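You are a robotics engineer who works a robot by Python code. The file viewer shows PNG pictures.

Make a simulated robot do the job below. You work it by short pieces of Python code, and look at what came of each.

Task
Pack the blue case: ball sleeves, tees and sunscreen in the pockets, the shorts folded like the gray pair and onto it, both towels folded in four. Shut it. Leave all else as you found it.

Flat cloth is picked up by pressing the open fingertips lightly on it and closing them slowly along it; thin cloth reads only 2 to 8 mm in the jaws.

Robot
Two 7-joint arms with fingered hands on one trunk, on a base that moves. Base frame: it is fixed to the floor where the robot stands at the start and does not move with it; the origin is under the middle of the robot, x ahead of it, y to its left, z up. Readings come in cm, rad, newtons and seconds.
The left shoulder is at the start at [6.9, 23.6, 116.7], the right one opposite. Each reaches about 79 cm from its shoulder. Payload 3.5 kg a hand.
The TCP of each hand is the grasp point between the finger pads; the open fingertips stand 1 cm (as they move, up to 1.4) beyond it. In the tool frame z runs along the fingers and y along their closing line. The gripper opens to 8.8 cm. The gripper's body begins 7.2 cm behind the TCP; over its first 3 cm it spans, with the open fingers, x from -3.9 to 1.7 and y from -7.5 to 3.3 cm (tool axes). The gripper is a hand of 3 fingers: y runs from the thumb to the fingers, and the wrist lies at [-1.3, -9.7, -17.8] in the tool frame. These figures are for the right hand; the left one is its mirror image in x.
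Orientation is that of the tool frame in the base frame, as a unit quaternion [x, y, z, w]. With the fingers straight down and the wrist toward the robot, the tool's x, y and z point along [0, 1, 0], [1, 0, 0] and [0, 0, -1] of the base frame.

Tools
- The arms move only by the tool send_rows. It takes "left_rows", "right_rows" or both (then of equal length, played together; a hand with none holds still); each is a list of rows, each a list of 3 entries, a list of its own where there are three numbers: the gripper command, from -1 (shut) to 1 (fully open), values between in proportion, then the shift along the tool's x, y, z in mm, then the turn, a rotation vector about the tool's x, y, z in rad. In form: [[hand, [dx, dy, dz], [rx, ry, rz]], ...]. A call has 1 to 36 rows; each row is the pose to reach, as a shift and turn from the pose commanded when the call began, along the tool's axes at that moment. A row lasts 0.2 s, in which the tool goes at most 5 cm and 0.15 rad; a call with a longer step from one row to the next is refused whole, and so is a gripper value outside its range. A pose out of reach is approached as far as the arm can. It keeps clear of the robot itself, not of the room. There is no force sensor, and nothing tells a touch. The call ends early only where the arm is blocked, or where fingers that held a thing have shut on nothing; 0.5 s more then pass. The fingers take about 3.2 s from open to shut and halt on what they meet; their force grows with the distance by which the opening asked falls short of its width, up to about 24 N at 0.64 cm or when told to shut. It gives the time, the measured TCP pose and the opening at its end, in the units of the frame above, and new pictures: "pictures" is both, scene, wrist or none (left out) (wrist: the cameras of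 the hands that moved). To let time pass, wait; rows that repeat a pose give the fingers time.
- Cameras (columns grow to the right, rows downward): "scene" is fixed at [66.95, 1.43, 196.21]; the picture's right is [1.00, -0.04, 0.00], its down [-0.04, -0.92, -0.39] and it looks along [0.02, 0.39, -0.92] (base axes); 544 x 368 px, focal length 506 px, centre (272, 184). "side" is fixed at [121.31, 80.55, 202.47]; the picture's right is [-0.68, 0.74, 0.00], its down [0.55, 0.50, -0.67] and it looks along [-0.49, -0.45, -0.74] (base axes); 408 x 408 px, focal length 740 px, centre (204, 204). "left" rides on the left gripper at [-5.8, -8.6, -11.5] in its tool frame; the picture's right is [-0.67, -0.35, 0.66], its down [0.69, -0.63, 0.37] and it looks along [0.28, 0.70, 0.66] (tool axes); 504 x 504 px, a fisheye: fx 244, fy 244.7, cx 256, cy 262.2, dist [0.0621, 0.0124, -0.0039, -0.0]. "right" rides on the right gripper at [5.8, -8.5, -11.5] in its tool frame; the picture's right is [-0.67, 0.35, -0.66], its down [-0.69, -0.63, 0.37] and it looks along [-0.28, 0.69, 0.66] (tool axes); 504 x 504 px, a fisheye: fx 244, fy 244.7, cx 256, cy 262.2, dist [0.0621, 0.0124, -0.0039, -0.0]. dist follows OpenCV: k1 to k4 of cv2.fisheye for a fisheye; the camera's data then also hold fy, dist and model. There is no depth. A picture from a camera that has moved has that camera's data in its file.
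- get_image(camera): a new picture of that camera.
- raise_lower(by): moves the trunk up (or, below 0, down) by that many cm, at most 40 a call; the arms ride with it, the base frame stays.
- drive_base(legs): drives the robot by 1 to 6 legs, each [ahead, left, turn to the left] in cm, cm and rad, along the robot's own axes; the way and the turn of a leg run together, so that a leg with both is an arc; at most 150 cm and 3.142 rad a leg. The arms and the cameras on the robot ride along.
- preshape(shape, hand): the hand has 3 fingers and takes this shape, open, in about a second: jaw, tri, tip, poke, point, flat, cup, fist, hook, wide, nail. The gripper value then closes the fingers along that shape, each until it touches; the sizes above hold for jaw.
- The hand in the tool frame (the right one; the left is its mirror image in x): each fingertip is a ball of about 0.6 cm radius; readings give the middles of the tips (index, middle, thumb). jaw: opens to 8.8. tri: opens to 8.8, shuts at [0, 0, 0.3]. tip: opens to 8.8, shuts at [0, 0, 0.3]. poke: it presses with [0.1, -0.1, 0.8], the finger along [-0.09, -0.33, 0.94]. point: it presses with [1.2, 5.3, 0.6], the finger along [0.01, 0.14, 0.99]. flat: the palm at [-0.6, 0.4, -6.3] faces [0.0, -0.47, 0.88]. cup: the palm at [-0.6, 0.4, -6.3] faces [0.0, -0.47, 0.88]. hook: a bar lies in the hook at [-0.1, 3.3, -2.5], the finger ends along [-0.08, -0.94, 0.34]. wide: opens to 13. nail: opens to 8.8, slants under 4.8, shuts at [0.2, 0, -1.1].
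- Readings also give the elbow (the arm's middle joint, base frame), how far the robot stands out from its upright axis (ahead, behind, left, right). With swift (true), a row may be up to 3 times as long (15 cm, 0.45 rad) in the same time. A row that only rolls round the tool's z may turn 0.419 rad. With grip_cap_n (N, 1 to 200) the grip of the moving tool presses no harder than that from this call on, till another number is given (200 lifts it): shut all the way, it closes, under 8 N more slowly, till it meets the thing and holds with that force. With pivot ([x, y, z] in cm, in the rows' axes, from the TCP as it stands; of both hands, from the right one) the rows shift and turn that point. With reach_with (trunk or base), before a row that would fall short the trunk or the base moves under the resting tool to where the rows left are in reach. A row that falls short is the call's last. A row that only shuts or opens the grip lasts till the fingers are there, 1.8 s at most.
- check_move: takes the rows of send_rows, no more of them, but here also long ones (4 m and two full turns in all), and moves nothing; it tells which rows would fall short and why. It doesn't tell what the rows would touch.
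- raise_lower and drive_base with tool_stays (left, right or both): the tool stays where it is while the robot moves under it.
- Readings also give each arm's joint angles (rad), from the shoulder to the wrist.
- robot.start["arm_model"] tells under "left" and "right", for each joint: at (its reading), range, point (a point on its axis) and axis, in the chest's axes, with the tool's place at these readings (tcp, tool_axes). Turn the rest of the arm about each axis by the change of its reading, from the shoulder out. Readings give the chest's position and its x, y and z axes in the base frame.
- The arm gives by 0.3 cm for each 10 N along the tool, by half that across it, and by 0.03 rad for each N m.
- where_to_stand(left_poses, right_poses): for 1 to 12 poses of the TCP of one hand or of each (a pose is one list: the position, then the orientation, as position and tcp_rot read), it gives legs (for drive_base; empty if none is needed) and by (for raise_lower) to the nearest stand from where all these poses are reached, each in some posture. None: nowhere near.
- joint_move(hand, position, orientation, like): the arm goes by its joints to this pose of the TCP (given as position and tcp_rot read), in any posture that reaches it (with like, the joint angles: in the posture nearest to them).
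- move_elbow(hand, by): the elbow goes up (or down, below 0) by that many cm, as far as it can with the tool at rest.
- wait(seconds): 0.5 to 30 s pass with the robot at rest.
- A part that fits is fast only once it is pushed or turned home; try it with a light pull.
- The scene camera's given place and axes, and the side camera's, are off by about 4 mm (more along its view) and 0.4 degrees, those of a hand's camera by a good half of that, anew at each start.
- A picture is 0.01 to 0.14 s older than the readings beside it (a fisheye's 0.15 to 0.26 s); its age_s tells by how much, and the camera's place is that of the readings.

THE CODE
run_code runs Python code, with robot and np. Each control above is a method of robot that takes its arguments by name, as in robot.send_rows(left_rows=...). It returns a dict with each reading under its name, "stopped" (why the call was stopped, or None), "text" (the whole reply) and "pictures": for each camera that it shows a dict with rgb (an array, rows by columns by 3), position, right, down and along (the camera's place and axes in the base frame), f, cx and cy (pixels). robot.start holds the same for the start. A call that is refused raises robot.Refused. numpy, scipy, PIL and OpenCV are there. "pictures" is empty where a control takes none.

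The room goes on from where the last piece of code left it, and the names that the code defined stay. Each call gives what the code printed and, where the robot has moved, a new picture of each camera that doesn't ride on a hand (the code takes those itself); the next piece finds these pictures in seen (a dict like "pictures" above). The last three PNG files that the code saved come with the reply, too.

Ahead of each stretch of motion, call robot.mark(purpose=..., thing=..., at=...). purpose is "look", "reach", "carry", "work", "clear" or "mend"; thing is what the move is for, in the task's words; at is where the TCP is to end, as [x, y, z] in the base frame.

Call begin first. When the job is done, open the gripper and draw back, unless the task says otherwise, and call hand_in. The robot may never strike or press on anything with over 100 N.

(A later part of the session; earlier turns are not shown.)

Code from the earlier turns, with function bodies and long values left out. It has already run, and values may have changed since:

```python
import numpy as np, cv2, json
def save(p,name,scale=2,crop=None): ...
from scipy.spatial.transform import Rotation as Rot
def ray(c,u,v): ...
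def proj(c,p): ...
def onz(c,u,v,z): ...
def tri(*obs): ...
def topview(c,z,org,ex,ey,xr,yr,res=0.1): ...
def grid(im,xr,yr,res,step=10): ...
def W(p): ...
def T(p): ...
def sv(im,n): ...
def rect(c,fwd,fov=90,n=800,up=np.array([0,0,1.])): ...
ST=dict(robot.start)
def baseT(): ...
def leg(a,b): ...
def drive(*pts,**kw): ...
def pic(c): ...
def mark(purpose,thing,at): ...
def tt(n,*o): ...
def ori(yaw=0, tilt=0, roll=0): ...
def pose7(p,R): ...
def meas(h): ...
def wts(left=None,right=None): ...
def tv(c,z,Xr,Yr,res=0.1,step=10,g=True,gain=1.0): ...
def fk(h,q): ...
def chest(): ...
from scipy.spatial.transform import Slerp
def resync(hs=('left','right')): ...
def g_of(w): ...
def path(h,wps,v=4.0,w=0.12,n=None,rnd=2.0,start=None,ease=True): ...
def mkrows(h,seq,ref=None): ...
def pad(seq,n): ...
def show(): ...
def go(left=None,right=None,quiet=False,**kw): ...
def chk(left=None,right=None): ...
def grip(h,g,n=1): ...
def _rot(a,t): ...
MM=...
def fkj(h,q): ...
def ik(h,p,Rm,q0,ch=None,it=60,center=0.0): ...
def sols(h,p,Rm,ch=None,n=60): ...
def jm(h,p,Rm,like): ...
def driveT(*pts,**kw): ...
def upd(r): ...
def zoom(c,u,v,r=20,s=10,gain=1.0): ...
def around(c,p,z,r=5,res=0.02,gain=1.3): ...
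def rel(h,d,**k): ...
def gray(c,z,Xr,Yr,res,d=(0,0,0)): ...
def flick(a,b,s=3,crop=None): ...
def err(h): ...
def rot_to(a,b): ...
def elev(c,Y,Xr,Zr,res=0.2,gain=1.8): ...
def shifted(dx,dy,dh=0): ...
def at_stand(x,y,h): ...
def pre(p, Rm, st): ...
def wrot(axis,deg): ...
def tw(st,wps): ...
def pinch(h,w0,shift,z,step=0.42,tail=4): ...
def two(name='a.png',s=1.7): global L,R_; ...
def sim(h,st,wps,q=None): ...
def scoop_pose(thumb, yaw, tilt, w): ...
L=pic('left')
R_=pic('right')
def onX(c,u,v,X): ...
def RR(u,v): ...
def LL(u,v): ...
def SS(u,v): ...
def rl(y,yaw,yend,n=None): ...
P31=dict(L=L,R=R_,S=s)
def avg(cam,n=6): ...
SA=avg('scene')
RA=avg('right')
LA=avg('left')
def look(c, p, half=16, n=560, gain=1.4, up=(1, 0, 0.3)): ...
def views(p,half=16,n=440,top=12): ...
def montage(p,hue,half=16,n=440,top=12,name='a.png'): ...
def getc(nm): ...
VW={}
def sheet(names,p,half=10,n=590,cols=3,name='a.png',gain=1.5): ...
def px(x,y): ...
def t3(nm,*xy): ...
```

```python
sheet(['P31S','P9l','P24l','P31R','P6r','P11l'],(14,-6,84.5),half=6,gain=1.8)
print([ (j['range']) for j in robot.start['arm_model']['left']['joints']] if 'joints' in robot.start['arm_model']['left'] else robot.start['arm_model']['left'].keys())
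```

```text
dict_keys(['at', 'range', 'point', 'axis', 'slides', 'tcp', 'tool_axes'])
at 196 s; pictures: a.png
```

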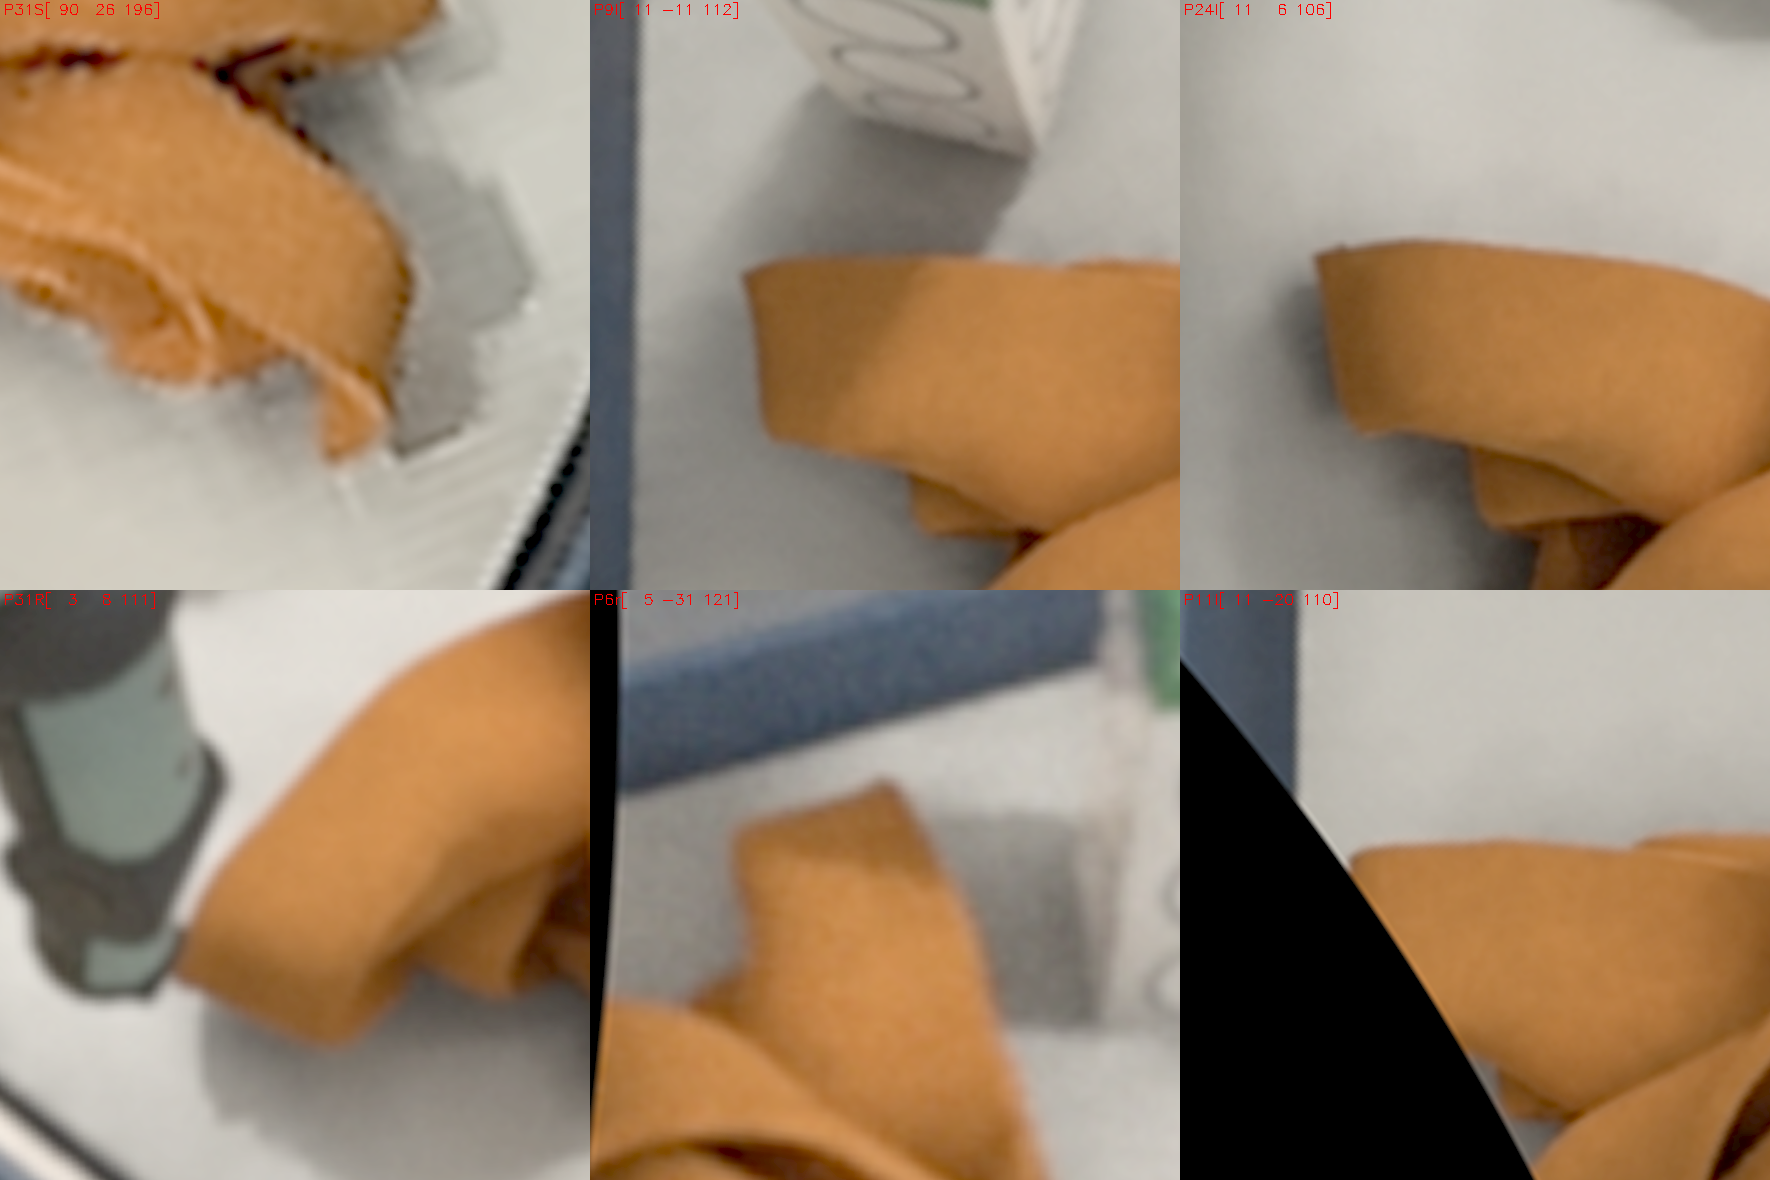

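```python
t3('curl top',(745,272),(1318,256),(178,968),(888,780),(1352,858))
t3('curl top+scene',(745,272),(1318,256),(178,968),(888,780),(385,425))
t3('fold end',(768,436),(1360,432),(338,1045),(735,828))
t3('loop inner',(922,530),(1492,526),(505,995),(695,998))
# edge curve from P9l against P24l/P31R
def curve(a,b):
    A=[px(*q) for q in a];Bp=np.array(b,float);t=np.linspace(0,len(b)-1,80)
    Bs=[px(int(np.interp(x,range(len(b)),Bp[:,0])),int(np.interp(x,range(len(b)),Bp[:,1]))) for x in t]
    for o in A:
        rs=[tri(o,q) for q in Bs];i=int(np.argmin([r[1][0] for r in rs]));print(T(rs[i][0]),rs[i][1])
curve([(385,420),(355,385),(320,360),(280,337),(235,317),(190,300),(150,275)],[(745,272),(790,258),(900,257),(1000,263),(1100,270),(1178,280)])
for z in (82,83,84,85): print(z,[T(onz(*px(*q),z)) for q in [(335,460),(205,340),(280,345),(200,378)]])
print(MM['left']['rg'].T)
```

```text
curl top [14.76 -2.98 84.12] [0.18, 0.25, 0.19, 0.4, 0.17]
curl top+scene [15.   -3.09 83.54] [0.46, 0.31, 0.31, 0.33, 0.61]
fold end [11.24 -3.59 84.48] [0.11, 0.07, 0.18, 0.33]
loop inner [ 9.38 -6.78 83.87] [0.19, 0.08, 0.08, 0.28]
[15.04 -3.54 82.81] [0.01, 0.01]
[14.95 -4.25 83.51] [0.0, 0.0]
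[14.88 -5.07 83.84] [0.01, 0.01]
[14.82 -5.98 84.08] [0.02, 0.02]
[14.76 -6.98 84.16] [0.01, 0.01]
[14.68 -8.01 84.1 ] [0.02, 0.02]
[14.57 -8.95 84.32] [0.02, 0.02]
82 [array([15.84, -4.31, 82.  ]), array([14.11, -7.97, 82.  ]), array([13.62, -6.49, 82.  ]), array([15.04, -7.68, 82.  ])]
83 [array([16.49, -4.04, 83.  ]), array([14.77, -7.67, 83.  ]), array([14.28, -6.2 , 83.  ]), array([15.69, -7.38, 83.  ])]
84 [array([17.13, -3.77, 84.  ]), array([15.43, -7.37, 84.  ]), array([14.95, -5.91, 84.  ]), array([16.34, -7.08, 84.  ])]
85 [array([17.78, -3.5 , 85.  ]), array([16.09, -7.07, 85.  ]), array([15.61, -5.63, 85.  ]), array([17.  , -6.78, 85.  ])]
[[-1.15 -0.4  -2.57  0.03 -2.86 -2.86 -3.  ]
 [ 2.97  2.57  2.57  2.51  2.86  2.86  3.  ]]
at 196 s; pictures: none, as the robot has not moved
```

```python
sheet(['P25l','P3l','P31R','P6r','P9l','P2l'],(4,-11,84.5),half=5.5,gain=1.8)
```

```text
at 196 s; pictures: a.png
```

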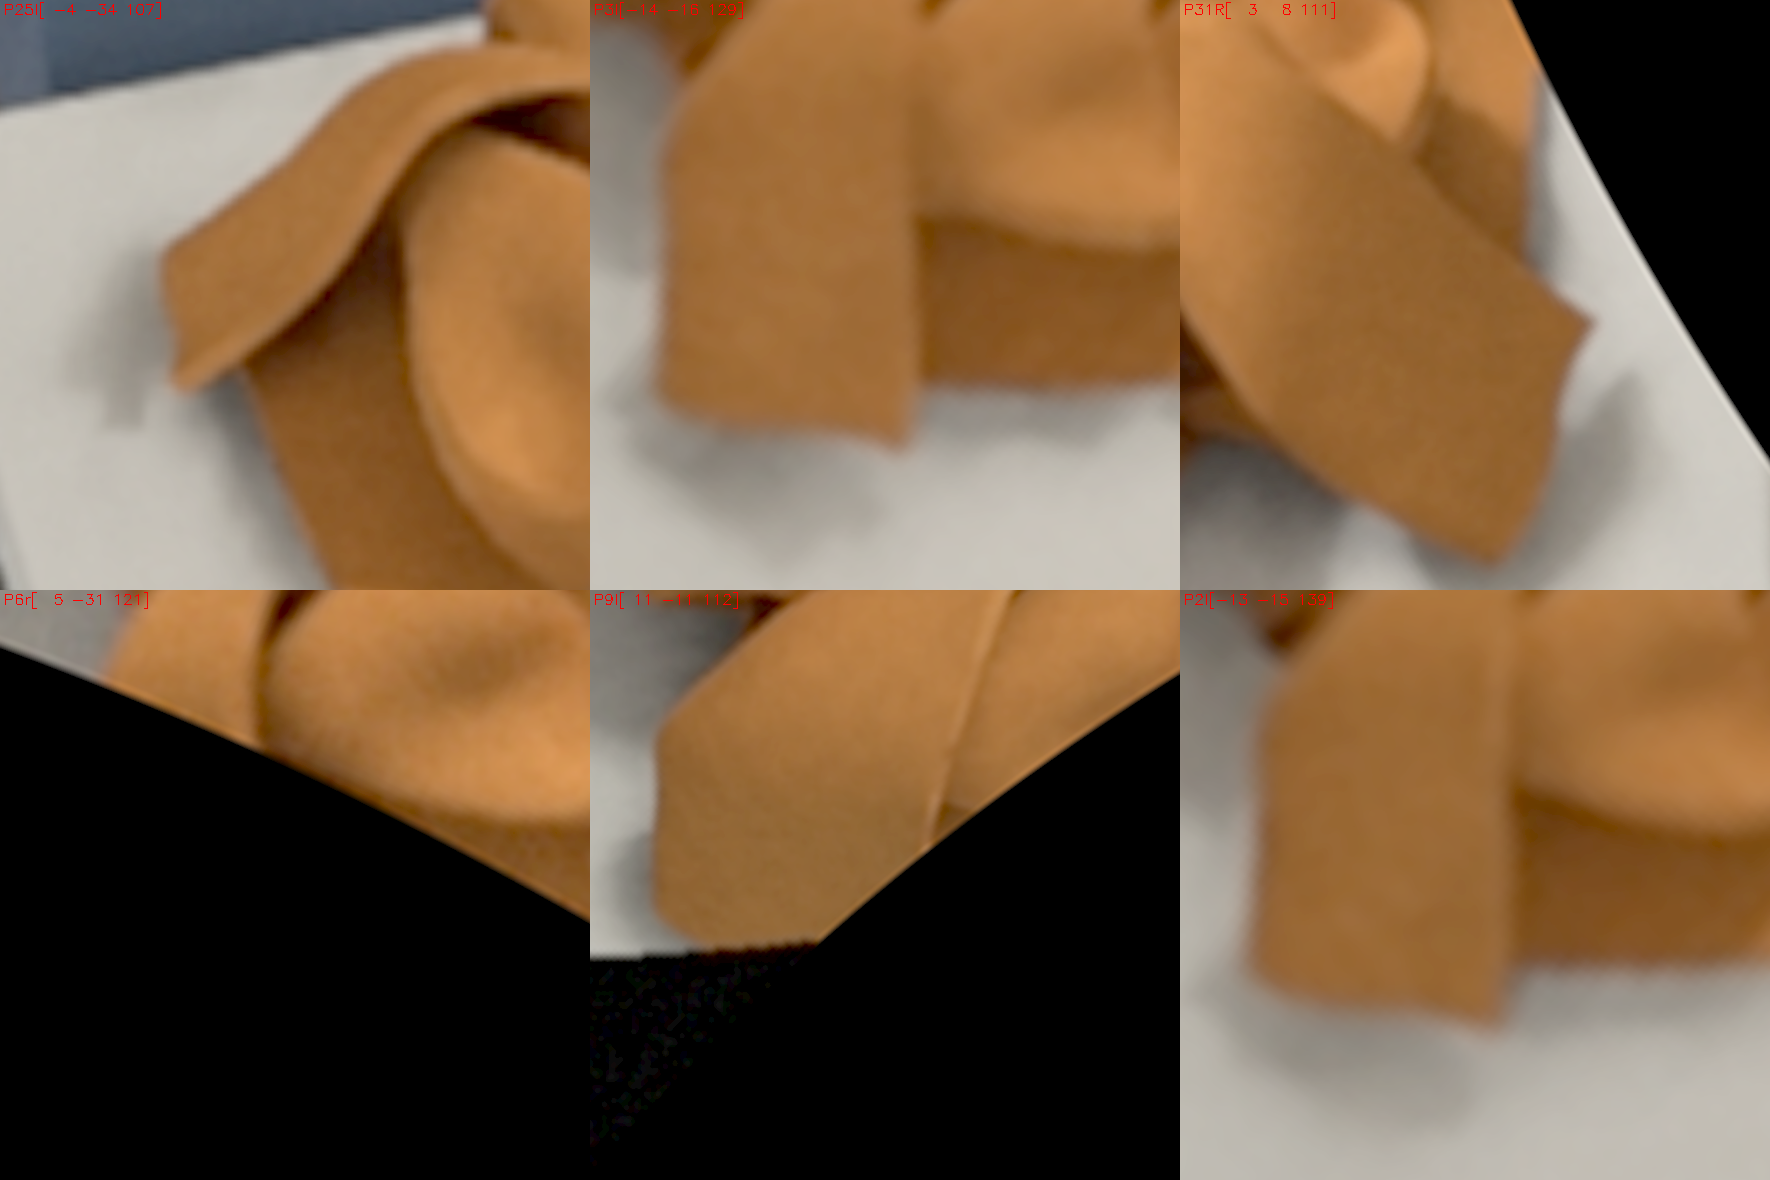

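```python
curve([(186,390),(240,358),(300,312),(340,265),(380,205),(420,150),(470,115)],[(1594,321),(1540,285),(1470,220),(1400,150),(1330,88),(1250,25)])
print('bulge');curve([(405,330),(412,420),(450,500)],[(920,215),(980,232),(1050,245),(1170,248)])
print('bottom edge');curve([(250,375),(290,490),(325,580)],[(925,387),(1050,388),(1175,382)])
def frame(z,y):
    z=np.array(z,float);z/=np.linalg.norm(z);y=np.array(y,float);y-=z*(y@z);y/=np.linalg.norm(y);return np.array([np.cross(y,z),y,z]).T
print(ori(0));print(chest())
```

```text
[  1.7  -11.48  83.19] [0.01, 0.01]
[  2.69 -11.68  83.88] [0.01, 0.01]
[  3.77 -11.98  84.97] [0.01, 0.01]
[  4.51 -12.06  85.95] [0.02, 0.02]
[  5.23 -12.01  87.09] [0.0, 0.0]
[  5.95 -12.    88.1 ] [0.01, 0.01]
[  6.74 -12.23  88.81] [0.01, 0.01]
bulge
[  6.03 -11.58  83.48] [0.0, 0.0]
[  4.94 -14.55  84.28] [0.0, 0.0]
[  5.04 -16.08  83.77] [0.0, 0.0]
bottom edge
[  2.75 -11.63  83.27] [0.16, 0.16]
[  3.42 -12.43  80.79] [0.0, 0.0]
[  2.91 -15.75  82.11] [0.0, 0.0]
[[ 0.  1.  0.]
 [ 1.  0.  0.]
 [ 0.  0. -1.]]
(array([-24.63, -15.92, 105.03]), array([[ 0.89, -0.37,  0.25],
       [ 0.36,  0.93,  0.1 ],
       [-0.27, -0.  ,  0.96]]))
at 196 s; pictures: none, as the robot has not moved
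```

```python
c0=np.array(robot.start['chest position'],float);A0=np.array(robot.start['chest axes'],float).T
print(c0,A0)
def ch_at(x,y,h,cp=c0,cA=A0):
    Q=Rot.from_euler('z',h,degrees=True).as_matrix();return np.array([x,y,0])+Q@cp,Q@cA
def simc(h,ch,wps,q=None):
    q=ST[h+'_joint angles'] if q is None else q
    for w in wps:
        q,e,pts=ik(h,w[0],w[1],q,ch,center=0.05);print(h[0],np.array(w[0]),q,round(e,2),'elbow',pts[3],'wrist',pts[5])
    return q
eA=np.array([0.72,-0.15,0.68]);nA=np.array([0.22,0.95,-0.2]);UA=np.cross(eA,nA);UA/=np.linalg.norm(UA)
RAo=frame((0.42,0.6,-0.68),(0.45,-0.78,-0.42));print(RAo.T, RAo[:,0]@eA, -RAo[:,1]@UA)
RBo=ori(0,-35)
for st in [(-40,-20,0),(-37,-24,5)]:
    ch=ch_at(*st);print(st)
    qL=simc('left',ch,[((12.5,8.6,110),ori(-22)),((17,-3,95),ori(-5,-25)),((13.3,-4.7,85.2),RBo),((15,-3,100),ori(0,-20)),((15,0,115),ori(0,0)),((15,0,128),ori(0,15))])
    qR=simc('right',ch,[((3.3,-14.6,110),ori(-12)),((2,-15,93),RAo),((3.8,-10.35,84.5),RAo),((6,-17,100),ori(-20,0)),((14,-23,115),ori(0,0)),((15,-24,128),ori(0,15))])
```

```text
[  1.13   0.13 115.97] [[ 0.99  0.    0.13]
 [-0.    1.    0.  ]
 [-0.13 -0.    0.99]]
[[ 0.79  0.13  0.6 ]
 [ 0.45 -0.79 -0.42]
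 [ 0.42  0.6  -0.68]] 0.9569436775668305 0.8170671944890772
(-40, -20, 0)
l [ 12.5   8.6 110. ] [ 1.27  1.45 -0.79  1.85  1.94 -1.42  0.77] 0.0 elbow [-18.51  29.8  120.66] wrist [  3.99  13.4  127.77]
l [17 -3 95] [ 1.43  0.84 -1.15  1.37  1.88 -1.71  1.25] 0.0 elbow [ -6.02  17.01 115.02] wrist [ 15.85  -1.62 115.2 ]
l [13.3 -4.7 85.2] [ 1.31  0.73 -1.22  1.28  1.87 -1.67  1.32] 0.0 elbow [ -5.92  15.05 110.09] wrist [ 15.56  -3.43 105.32]
l [ 15  -3 100] [ 1.5   0.97 -1.16  1.58  1.9  -1.75  1.48] 0.0 elbow [ -7.34  19.47 118.26] wrist [ 11.98  -1.73 120.02]
l [ 15   0 115] [ 1.68  1.2  -1.05  1.79  1.87 -1.76  1.53] 0.0 elbow [-11.4   23.26 124.85] wrist [  5.31   1.27 132.78]
l [ 15   0 128] [ 1.88  1.23 -0.98  1.74  1.84 -1.82  1.51] 0.0 elbow [-12.84  22.63 129.36] wrist [  1.04   1.27 142.66]
r [  3.3 -14.6 110. ] [ 2.19  0.54 -1.5   1.81  2.05 -1.87  2.54] 0.0 elbow [ -6.91 -42.02 133.26] wrist [ -6.43 -13.82 127.78]
r [  2 -15  93] [ 2.94 -0.35 -2.54  1.95  2.64 -0.    2.97] 2.53 elbow [-25.43 -17.75 133.56] wrist [ -9.33 -16.35 109.81]
r [  3.8  -10.35  84.5 ] [ 2.67 -0.37 -2.54  1.67  2.65 -0.21  2.97] 5.46 elbow [-19.99 -18.2  129.58] wrist [ -6.56 -11.68 105.03]
r [  6 -17 100] [ 2.62  0.21 -2.29  1.79  2.05 -0.91  2.39] 0.0 elbow [-14.51 -30.9  138.96] wrist [ -3.53 -14.87 117.78]
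r [ 14 -23 115] [ 2.45  0.75 -1.98  1.63  2.05 -1.18  1.64] 0.0 elbow [-11.79 -47.13 139.4 ] wrist [  4.31 -24.27 132.78]
r [ 15 -24 128] [ 2.52  0.86 -1.79  1.57  1.95 -1.38  1.66] 0.0 elbow [-14.3  -49.52 141.2 ] wrist [  1.04 -25.27 142.67]
(-37, -24, 5)
l [ 12.5   8.6 110. ] [ 1.26  1.45 -0.77  1.84  1.98 -1.4   0.66] 0.0 elbow [-19.93  27.51 120.42] wrist [  3.99  13.4  127.78]
l [17 -3 95] [ 1.43  0.86 -1.15  1.44  1.89 -1.7   1.21] 0.0 elbow [ -6.64  16.26 115.1 ] wrist [ 15.85  -1.62 115.2 ]
l [13.3 -4.7 85.2] [ 1.31  0.75 -1.24  1.36  1.87 -1.67  1.29] 0.0 elbow [ -6.37  14.47 110.24] wrist [ 15.56  -3.43 105.32]
l [ 15  -3 100] [ 1.5   0.99 -1.16  1.64  1.91 -1.73  1.43] 0.0 elbow [ -8.25  18.61 118.37] wrist [ 11.98  -1.73 120.02]
l [ 15   0 115] [ 1.67  1.22 -1.03  1.83  1.88 -1.72  1.45] 0.0 elbow [-12.8   22.08 124.73] wrist [  5.31   1.27 132.78]
l [ 15   0 128] [ 1.86  1.25 -0.95  1.78  1.87 -1.77  1.43] 0.0 elbow [-14.21  21.47 129.06] wrist [  1.04   1.27 142.66]
r [  3.3 -14.6 110. ] [ 2.31  0.5  -1.58  1.83  2.14 -1.84  2.66] 0.0 elbow [ -3.99 -41.32 135.75] wrist [ -6.43 -13.82 127.78]
r [  2 -15  93] [ 2.94 -0.35 -2.53  1.98  2.7   0.03  2.97] 2.98 elbow [-22.75 -20.39 133.41] wrist [ -7.28 -18.18 109.31]
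r [  3.8  -10.35  84.5 ] [ 2.94 -0.37 -2.44  1.88  2.83 -0.11  2.97] 8.01 elbow [-23.11 -20.01 132.86] wrist [ -8.81 -14.6  108.53]
r [  6 -17 100] [ 2.69  0.15 -2.28  1.83  2.15 -0.92  2.46] 0.0 elbow [-12.87 -31.01 139.65] wrist [ -3.53 -14.87 117.78]
r [ 14 -23 115] [ 2.53  0.77 -2.01  1.75  2.06 -1.22  1.82] 0.0 elbow [ -8.19 -48.79 141.02] wrist [  4.32 -24.27 132.78]
r [ 15 -24 128] [ 2.58  0.88 -1.8   1.68  2.   -1.5   1.84] 0.0 elbow [-10.33 -51.66 142.34] wrist [  1.04 -25.27 142.67]
at 196 s; pictures: none, as the robot has not moved
```

```python
print(ST['right_joint angles'],ST['left_joint angles'])
ch=ch_at(-40,-20,0)
for q,el,m in sols('right',(3.8,-10.35,84.5),RAo,ch,40)[::2]: print(q,el,round(m,2))
am=robot.start['arm_model']['right'];print(np.array(am['tool_axes'])@np.array(am['axis'][6]), np.array(am['tool_axes']).T@np.array(am['axis'][6]))
```

```text
[2.278, 0.592, -1.407, 1.848, 2.103, -2.046, 2.616] [1.408, 1.503, -0.726, 1.871, 1.977, -1.484, 0.819]
[ 0.43 -0.23 -0.73  1.72  0.2  -2.    2.86] [-25.35 -34.25  88.47] 0.14
[ 0.49 -0.17 -0.78  1.73  0.31 -2.05  2.97] [-23.48 -35.7   88.66] 0.03
[ 0.7   0.01 -0.95  1.74  0.63 -2.16 -2.97] [-17.48 -39.47  90.84] 0.03
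[ 0.79  0.07 -1.02  1.74  0.74 -2.17 -2.85] [-15.17 -40.57  92.31] 0.15
[ 1.06  0.2  -1.26  1.75  1.   -2.11 -2.56] [ -9.22 -42.22  98.16] 0.44
[ 1.18  0.23 -1.37  1.75  1.08 -2.04 -2.47] [ -7.16 -42.19 101.24] 0.53
[ 0.62 -0.06 -0.88  1.73  2.18  2.13 -1.43] [-19.8  -38.15  89.72] 0.34
[ 0.87  0.12 -1.1   1.74  2.46  2.17 -1.12] [-13.03 -41.38  94.02] 0.4
[ 1.16  0.23 -1.36  1.75  2.83  2.05 -0.72] [ -7.38 -42.21 100.88] 0.03
[ 1.76  0.19 -1.89  1.75 -2.75  1.53  0.07] [ -3.57 -36.34 116.49] 0.11
[ 1.82  0.17 -1.94  1.75 -2.69  1.45  0.15] [ -3.85 -35.2  118.03] 0.17
[ 2.09  0.02 -2.18  1.74 -2.42  1.11  0.48] [ -6.89 -29.23 123.86] 0.39
[ 2.51 -0.37 -2.5   1.72 -2.11  0.49  1.07] [-17.25 -18.84 126.91] 0.03
[0.  0.6 0.8] [-0.09  0.7   0.71]
at 196 s; pictures: none, as the robot has not moved
```

```python
def track(h,ch,p0,R0,p1,R1,q,n=8):
    sl=Slerp([0,1],Rot.from_matrix([R0,R1]))
    for t in np.linspace(0,1,n):
        q,e,pts=ik(h,np.array(p0)*(1-t)+np.array(p1)*t,sl(t).as_matrix(),q,ch,center=0.05)
    return q,e,pts
cands={'a':frame((0.2,0.68,-0.7),(0.85,-0.45,-0.2)),'b':frame((0.1,0.7,-0.7),(0.95,-0.25,-0.15)),'c':frame((0.3,0.6,-0.74),(0.7,-0.62,-0.25)),'d':frame((0.1,0.5,-0.86),(0.75,-0.6,-0.26)),'e':RAo}
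for k_,Rm in cands.items(): print(k_,'x.e',round(Rm[:,0]@eA,2),'-y.U',round(-Rm[:,1]@UA,2),'z.n',round(Rm[:,2]@nA,2),'wrist',Rm@[-1.3,-9.7,-17.8])
for st in [(-40,-20,0),(-42,-10,-15),(-42,-5,-30),(-48,-8,-15)]:
    ch=ch_at(*st);print(st)
    for k_,Rm in cands.items():
        q,e,pts=track('right',ch,(3,-14,105),ori(st[2]),(3.8,-10.35,84.5),Rm,ST['right_joint angles']);print('  ',k_,q,round(e,1),pts[3])
    q,e,pts=track('left',ch,(12,5,105),ori(st[2]),(13.3,-4.7,85.2),RBo,ST['left_joint angles']);print('   L',q,round(e,1),pts[3])
```

```text
a x.e 0.71 -y.U 0.82 z.n 0.83 wrist [-12.56  -8.42  13.57]
b x.e 0.58 -y.U 0.77 z.n 0.83 wrist [-11.41 -10.76  12.91]
c x.e 0.81 -y.U 0.81 z.n 0.78 wrist [-13.11  -4.94  14.71]
d x.e 0.67 -y.U 0.84 z.n 0.67 wrist [-9.94 -3.87 17.29]
e x.e 0.96 -y.U 0.82 z.n 0.8 wrist [-12.87  -3.2   15.39]
(-40, -20, 0)
   a [ 0.61  0.15 -0.92  1.85  0.41 -1.66  2.51] 0.0 [-18.89 -44.24  89.59]
   b [ 0.73  0.31 -1.03  1.88  0.47 -1.44  2.4 ] 0.0 [-15.47 -48.22  92.25]
   c [ 0.48 -0.1  -0.8   1.78  0.24 -1.88  2.55] 0.0 [-23.43 -37.69  88.15]
   d [ 0.71 -0.03 -0.83  1.7   0.71 -2.17  2.67] 0.0 [-17.2  -38.5   91.22]
   e [ 0.35 -0.31 -0.68  1.72  0.07 -1.91  2.72] 0.0 [-27.62 -32.31  88.58]
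   L [ 1.31  0.73 -1.23  1.28  1.87 -1.67  1.32] 0.0 [ -5.89  15.06 110.19]
(-42, -10, -15)
   a [ 0.83  0.3  -1.05  1.8   0.6  -1.39  2.39] 0.0 [-23.08 -43.31  94.1 ]
   b [ 0.93  0.41 -1.15  1.78  0.63 -1.11  2.2 ] 0.0 [-21.55 -46.18  96.95]
   c [ 0.74  0.13 -0.95  1.77  0.56 -1.73  2.57] 0.0 [-24.6  -38.34  91.58]
   d [ 1.15  0.26 -1.22  1.68  1.04 -1.75  2.73] 0.0 [-16.36 -41.02 101.11]
   e [ 0.5  -0.16 -0.72  1.72  0.34 -1.86  2.61] 0.0 [-29.91 -29.79  88.68]
   L [ 1.26  0.87 -1.22  1.41  1.88 -1.65  1.55] 0.0 [ -0.86  19.54 110.67]
(-42, -5, -30)
   a [ 1.04  0.24 -1.21  1.62  0.72 -1.13  2.24] 0.0 [-27.1  -40.83  98.15]
   b [ 1.11  0.3  -1.27  1.58  0.79 -0.86  1.96] 0.0 [-26.5  -42.53 100.14]
   c [ 0.97  0.12 -1.14  1.62  0.69 -1.48  2.5 ] 0.0 [-27.27 -37.45  96.16]
   d [ 1.33  0.15 -1.36  1.51  1.08 -1.45  2.5 ] 0.0 [-21.62 -38.18 104.85]
   e [ 0.76 -0.07 -0.92  1.59  0.6  -1.73  2.67] 0.0 [-30.17 -31.34  92.04]
   L [ 1.07  1.14 -1.08  1.64  1.86 -1.65  1.74] 0.0 [  3.69  22.13 110.91]
(-48, -8, -15)
   a [ 0.97  0.33 -1.06  1.59  0.68 -1.19  2.3 ] 0.0 [-25.88 -41.78  97.51]
   b [ 1.03  0.41 -1.14  1.56  0.74 -0.93  2.04] 0.0 [-25.2  -43.69  99.43]
   c [ 0.92  0.19 -0.97  1.57  0.65 -1.53  2.53] 0.0 [-26.4  -38.04  95.56]
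   d [ 1.25  0.27 -1.23  1.45  1.06 -1.52  2.53] 0.0 [-20.88 -38.76 103.69]
   e [ 0.76 -0.03 -0.73  1.53  0.53 -1.74  2.7 ] 0.0 [-29.57 -32.06  92.09]
   L [ 1.33  0.67 -1.17  0.97  1.88 -1.68  1.33] 0.0 [ -5.84  15.18 109.94]
at 196 s; pictures: none, as the robot has not moved
```

```python
print({k:v for k,v in ST.items() if 'stand' in k or 'out' in k})
ims=[]
for nm in ['P0l','P0r','P1l','P1r','P26r','P24r','P16l','P20r']:
    c=getc(nm);im=tv(c,0,(-130,10),(-80,80),0.37,20,gain=1.3);cv2.putText(im,nm,(3,30),0,0.6,(255,0,0),1);ims.append(im)
sv(np.vstack([np.hstack(ims[:4]),np.hstack(ims[4:])]),'a.png')
sv(np.hstack([cv2.resize(getc(n_)['rgb'],None,fx=1.7,fy=1.7) for n_ in ('P0l','P0r')]),'b.png')
```

```text
{'stands out': [62.0, 26.0, 56.0, 30.0], "right joints allow a turn about the tool's z of": [0.873, -2.618], "left joints allow a turn about the tool's z of": [1.222, -1.571]}
at 196 s; pictures: a.png, b.png
```

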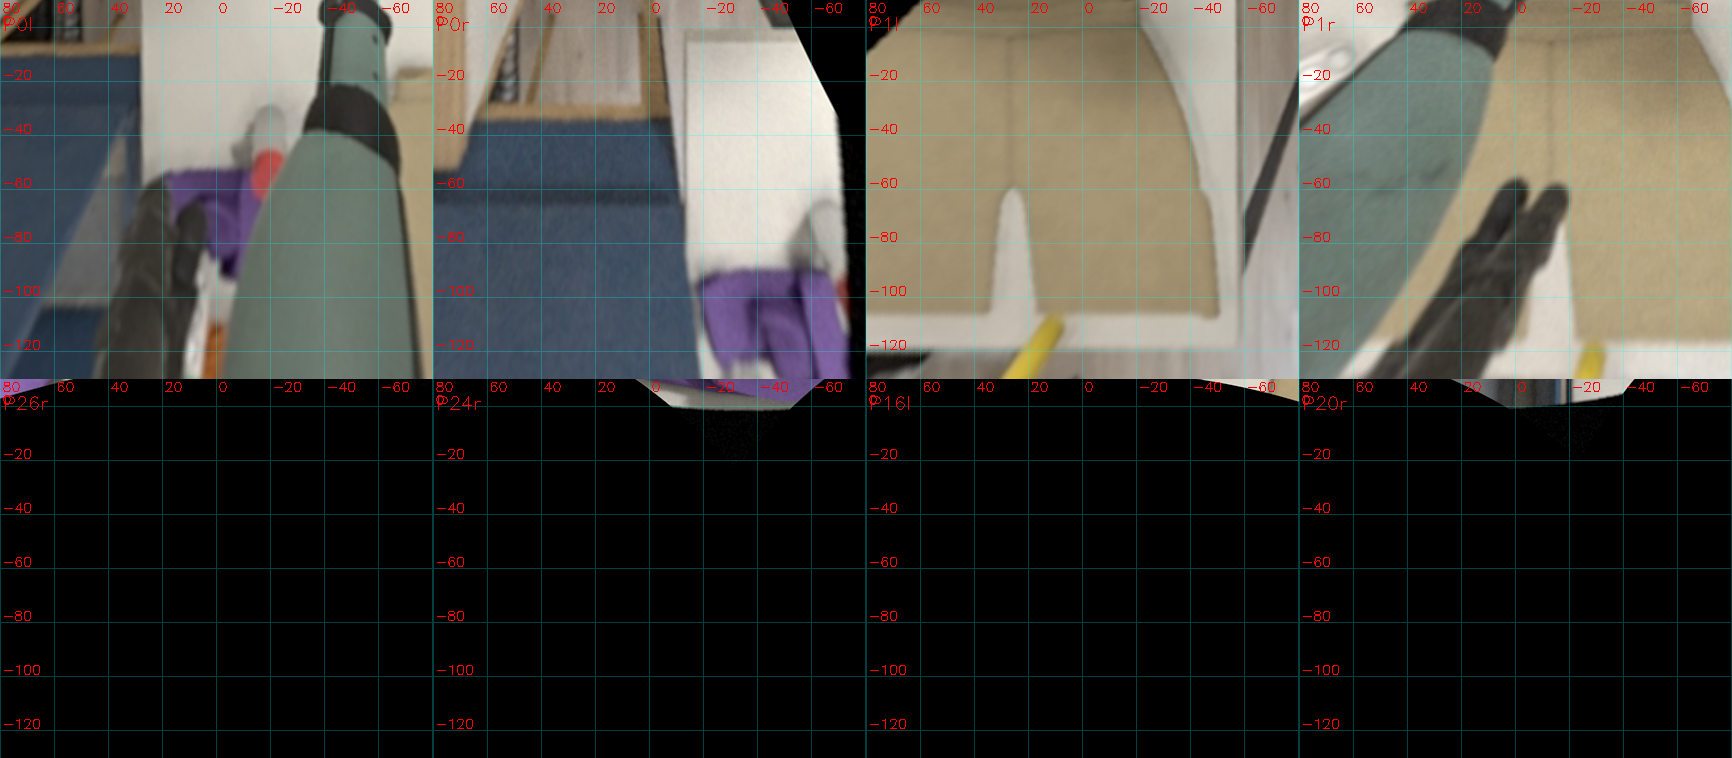

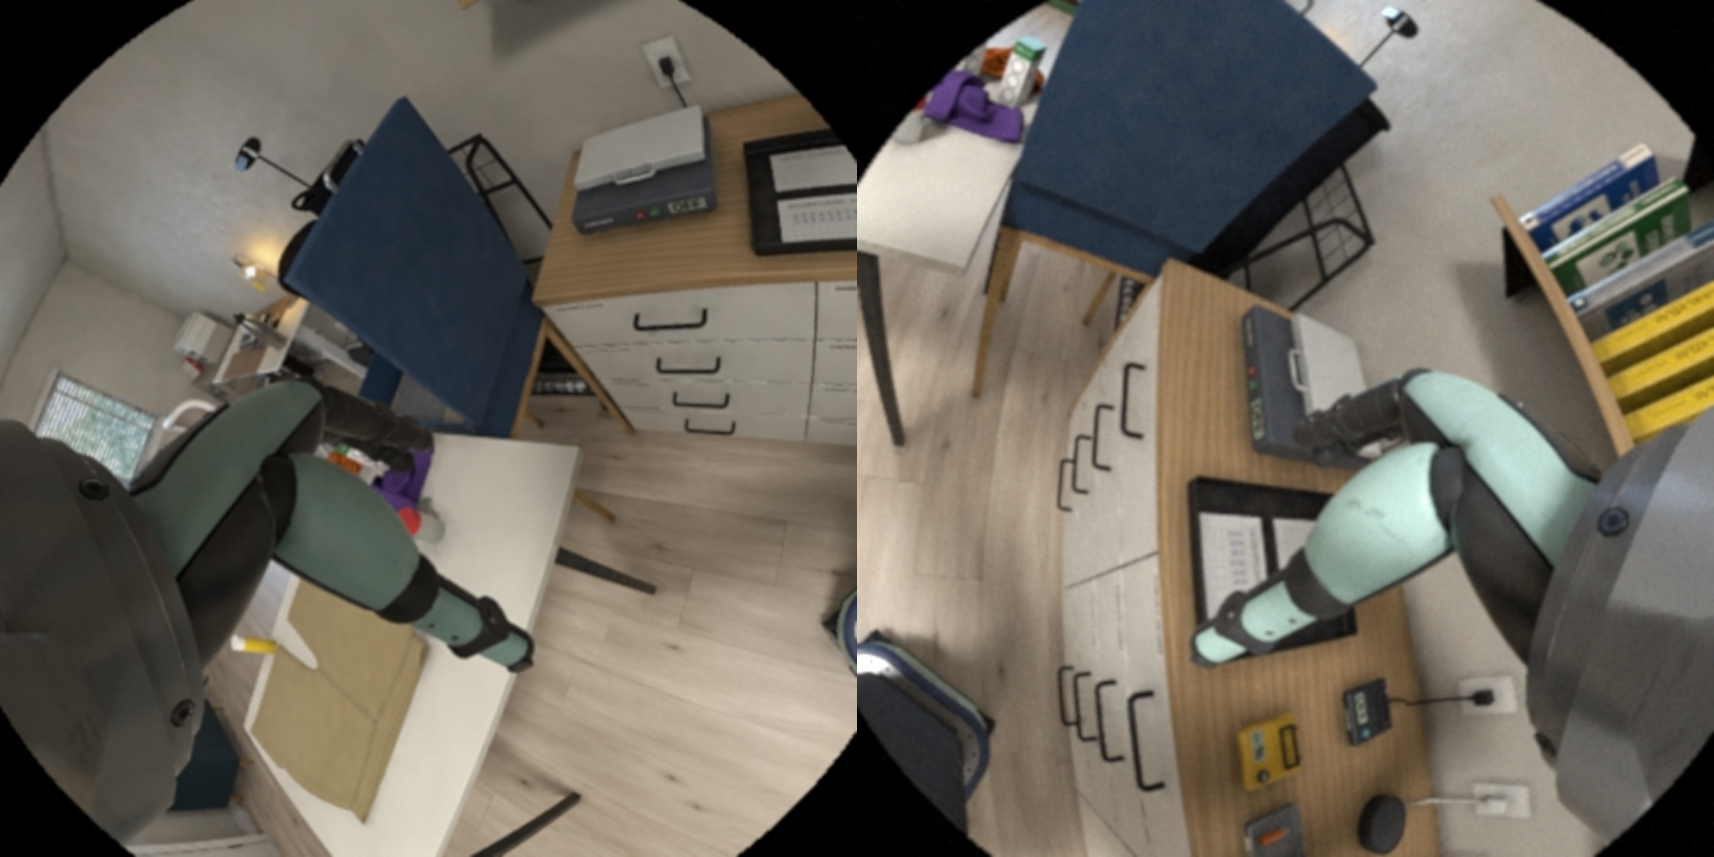

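```python
mark('reach','orange towel',(13.4,-4.75,85.1))
r=upd(robot.raise_lower(by=10));resync();print(r['stopped'])
r=driveT((-42,-13,-15));print(r['stopped']);show()
two()
P32=dict(L=L,R=R_)
print(chest())
```

```text
None
base [-41.94 -12.31] -15.6
None
left [ 19.58  -0.66 109.97] z-axis [ 0. -0. -1.] y-axis [ 0.79 -0.61  0.  ] w 5.96 elbow [ -5.63  27.03 119.7 ] err [0. 0. 0.]
right [  4.34 -20.46 109.95] z-axis [-0. -0. -1.] y-axis [ 0.89 -0.46 -0.  ] w 6.05 elbow [-18.26 -41.21 136.7 ] err [0. 0. 0.]
(array([-40.97, -12.84, 115.86]), array([[ 0.95,  0.27,  0.13],
       [-0.27,  0.96, -0.03],
       [-0.13, -0.  ,  0.99]]))
at 201 s; pictures: scene, side, a.png
```

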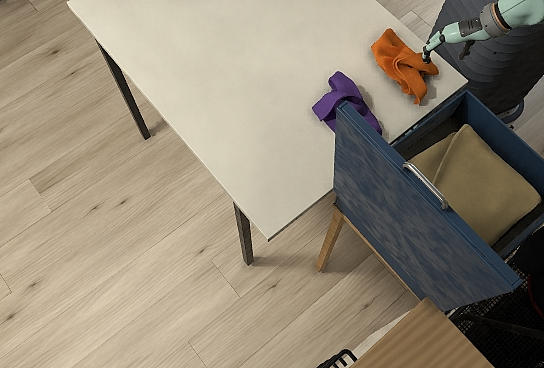

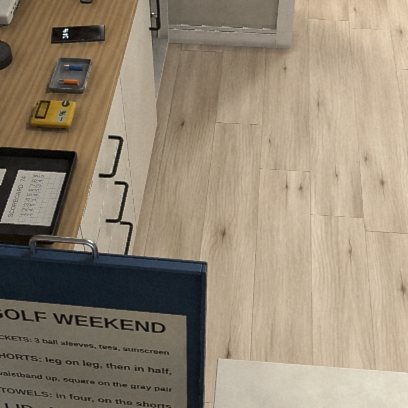

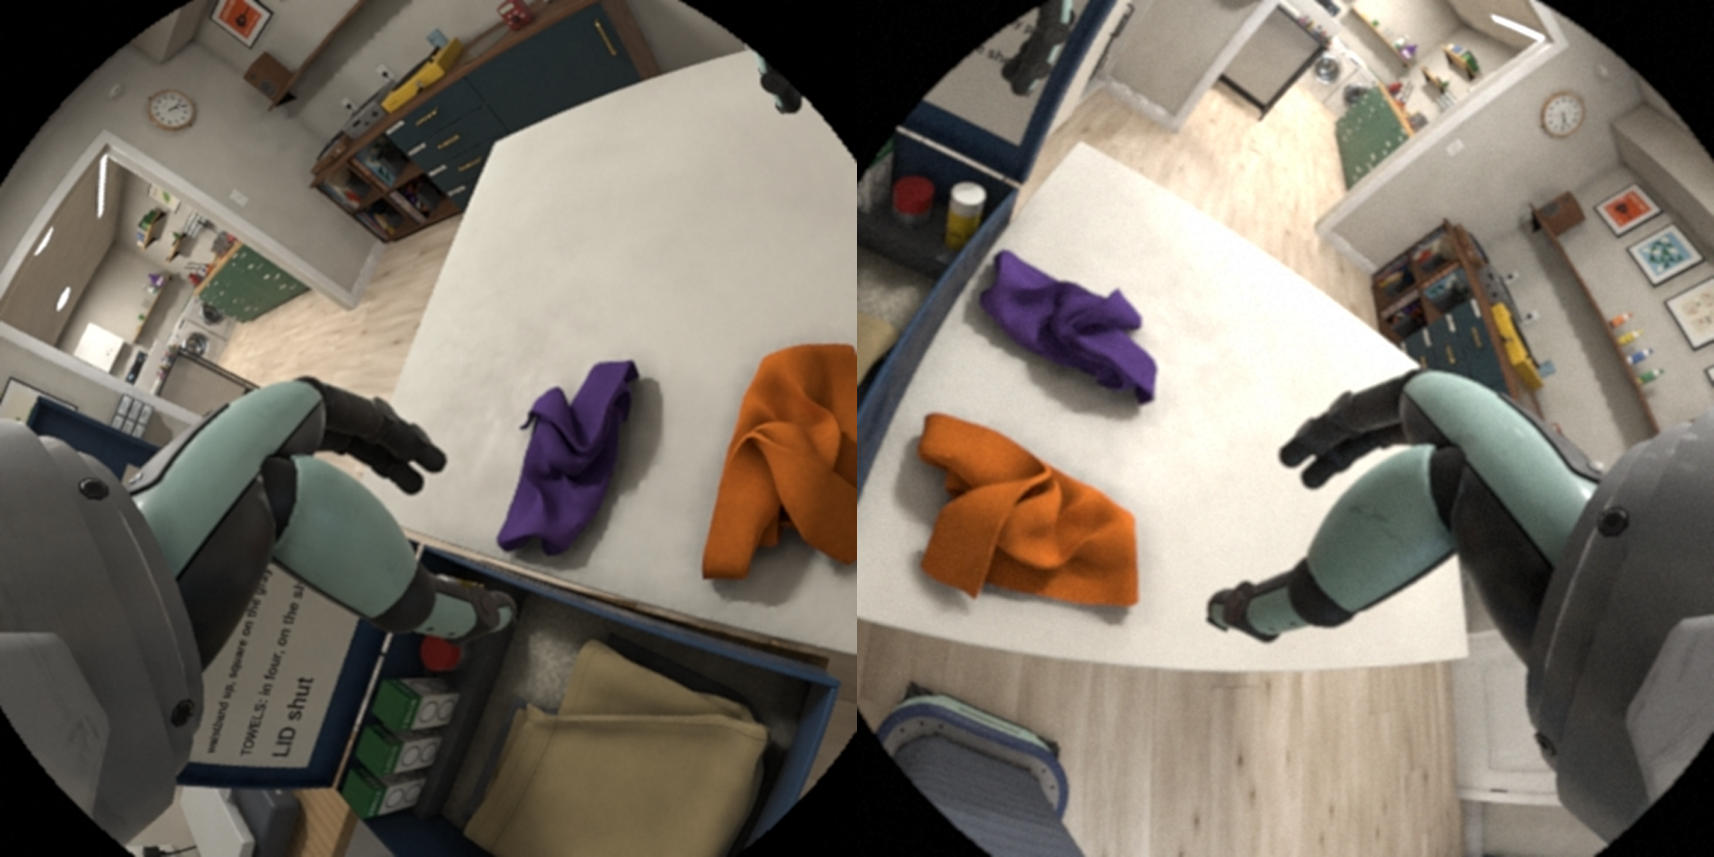

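```python
RAf=frame((0.32,0.65,-0.69),(0.68,-0.63,-0.3))
def tcp_f(ball,Rm,w): return np.array(ball,float)-Rm@[0,w/2+0.6,0.3]   # fingers' ball centre given
def tcp_t(ball,Rm,w): return np.array(ball,float)-Rm@[0,-(w/2+0.6),0.3]
GA=np.array([3.5,-10.3,84.15]);ballA=GA+1.7*RAf[:,1];ballB=np.array([14.7,-4.8,83.5])
pA=tcp_f(ballA,RAf,3.2);pB=tcp_f(ballB,RBo,3.4)
preA=pA-2.0*nA-4*RAf[:,2];preB=pB+[2.6,0,3.5]
print(ballA,pA,preA,pB,preB)
a=path('left',[(preB+[1,0,6],RBo,g_of(3.4)),(preB,RBo,g_of(3.4),2)],v=3,w=0.1)
b_=path('right',[(preA+[0,-1,6],RAf,g_of(3.2)),(preA,RAf,g_of(3.2),2)],v=3,w=0.1,n=len(a))
print(len(a));chk(left=a,right=b_)
r=chk(left=path('left',[(preB,RBo),(pB,RBo)],n=10),right=path('right',[(preA,RAf),(pA,RAf)],n=10))
```

```text
[  4.68 -11.42  83.64] [  3.06 -10.17  84.51] [  1.34 -14.67  87.66] [12.99 -4.8  85.06] [15.59 -4.8  88.56]
13
every row is in reach
left fingertips at the last pose, as now bent (base frame): [[104.6, 69.8, 86.2], [105.4, 68.7, 86.1], [109.5, 72.9, 90.3]]
right fingertips at the last pose, as now bent (base frame): [[108.9, 87.2, 86.6], [109.3, 88.3, 85.7], [115.9, 86.9, 88.5]]
every row is in reach
left fingertips at the last pose, as now bent (base frame): [[106.7, 71.4, 82.7], [107.4, 70.2, 82.6], [111.6, 74.5, 86.8]]
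right fingertips at the last pose, as now bent (base frame): [[110.2, 82.6, 83.4], [110.6, 83.7, 82.6], [117.3, 82.3, 85.4]]
at 201 s; pictures: scene, side
```

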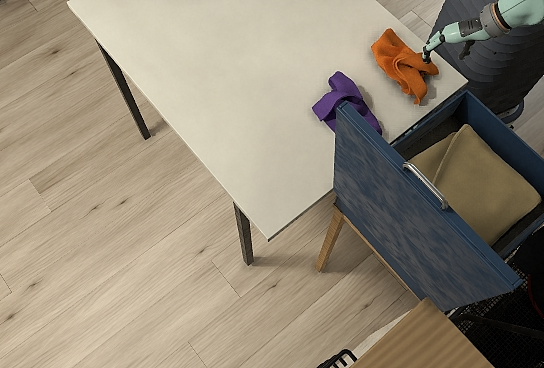

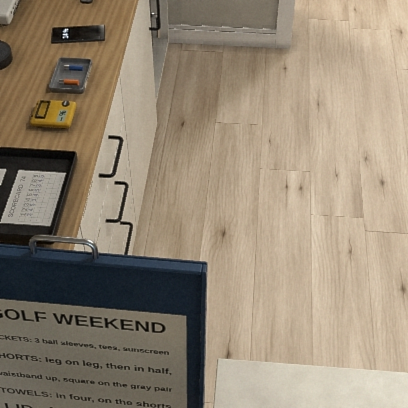

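```python
mark('reach','orange towel',pB)
go(left=a,right=b_)
print(ST['right_joint angles'],ST['left_joint angles'])
LA=avg('left',3);RA=avg('right',3);two()
P33=dict(L=LA,R=RA,S=avg('scene',3))
```

```text
left [15.66 -4.79 88.5 ] z-axis [-0.57  0.   -0.82] y-axis [ 0.82 -0.   -0.57] w 3.3 elbow [ -0.78  18.21 113.1 ] err [ 0.07  0.01 -0.06]
right [  1.43 -14.68  87.6 ] z-axis [ 0.32  0.65 -0.69] y-axis [ 0.69 -0.66 -0.3 ] w 3.17 elbow [-23.97 -44.92  93.1 ] err [ 0.1  -0.02 -0.06]
[0.801, 0.257, -1.005, 1.963, 0.719, -1.833, 2.789] [1.316, 0.963, -1.218, 1.395, 1.969, -1.695, 1.489]
at 204 s; pictures: scene, side, a.png
```

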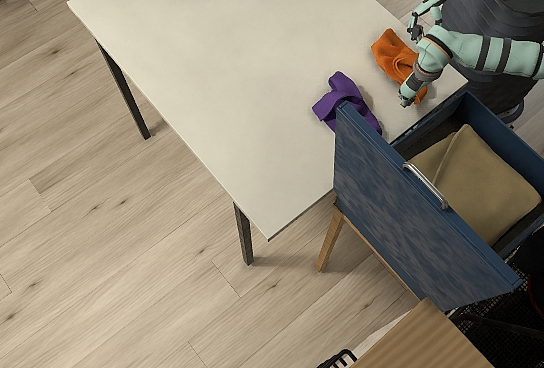

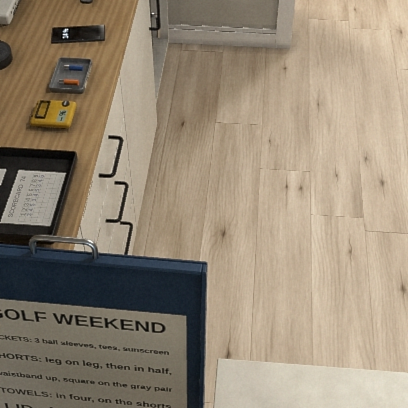

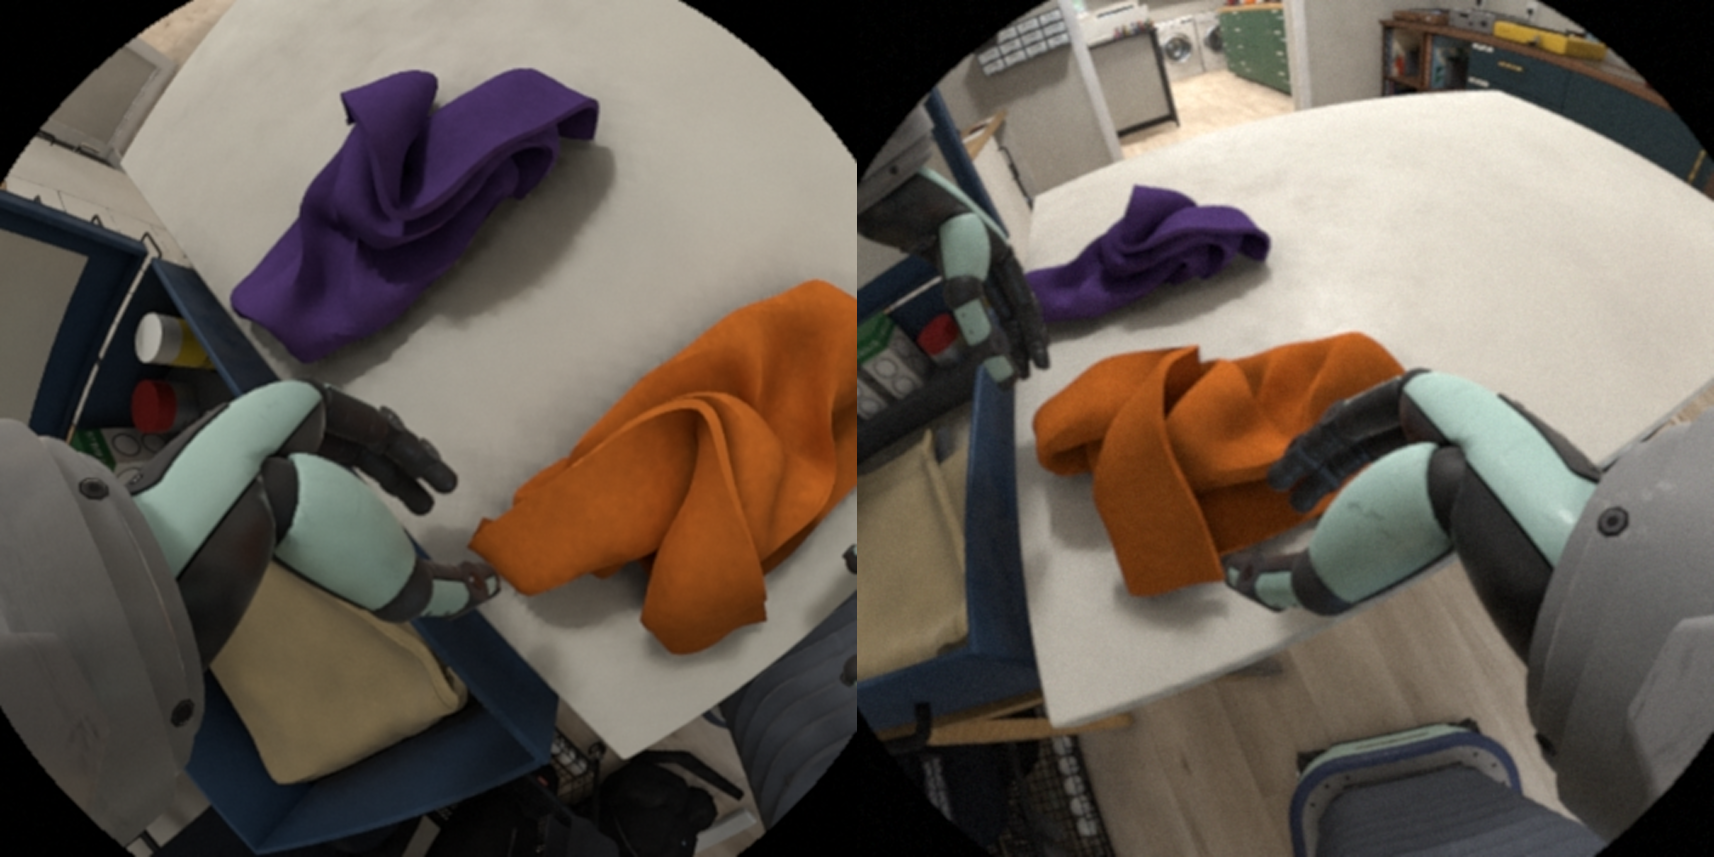

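```python
def dots(c,pts,p,half=6,n=590,gain=1.6):
    im,uv=look(c,np.array(p,float),half,n,gain);im=im.copy()
    for q in pts:
        t=proj(c,W(q))-0.5;d=np.linalg.norm(uv-t,axis=2);y,x=np.unravel_index(d.argmin(),d.shape)
        cv2.circle(im,(int(x),int(y)),3,(0,255,255),-1)
    return im
ptsA=[(1.7,-11.48,83.19),(2.69,-11.68,83.88),(3.77,-11.98,84.97),(4.51,-12.06,85.95),(2.78,-6.57,82.1),GA,ballA]
ptsB=[(14.76,-2.98,84.12),(15,-4.7,85),(15,-7,85.7),(11.24,-3.59,84.48),(13.4,-4.8,85.1),ballB]
sv(np.vstack([np.hstack([dots(c,ptsA,GA) for c in (RA,LA,P32['R'])]),np.hstack([dots(c,ptsB,(13.4,-4.8,85.1)) for c in (RA,LA,P32['L'])])]),'b.png')
sheet(['P33L','P33R','P32L','P31R','P24l','P9l'],(13.4,-4.8,85.1),half=6,gain=1.8)
```

```text
at 204 s; pictures: b.png, a.png
```

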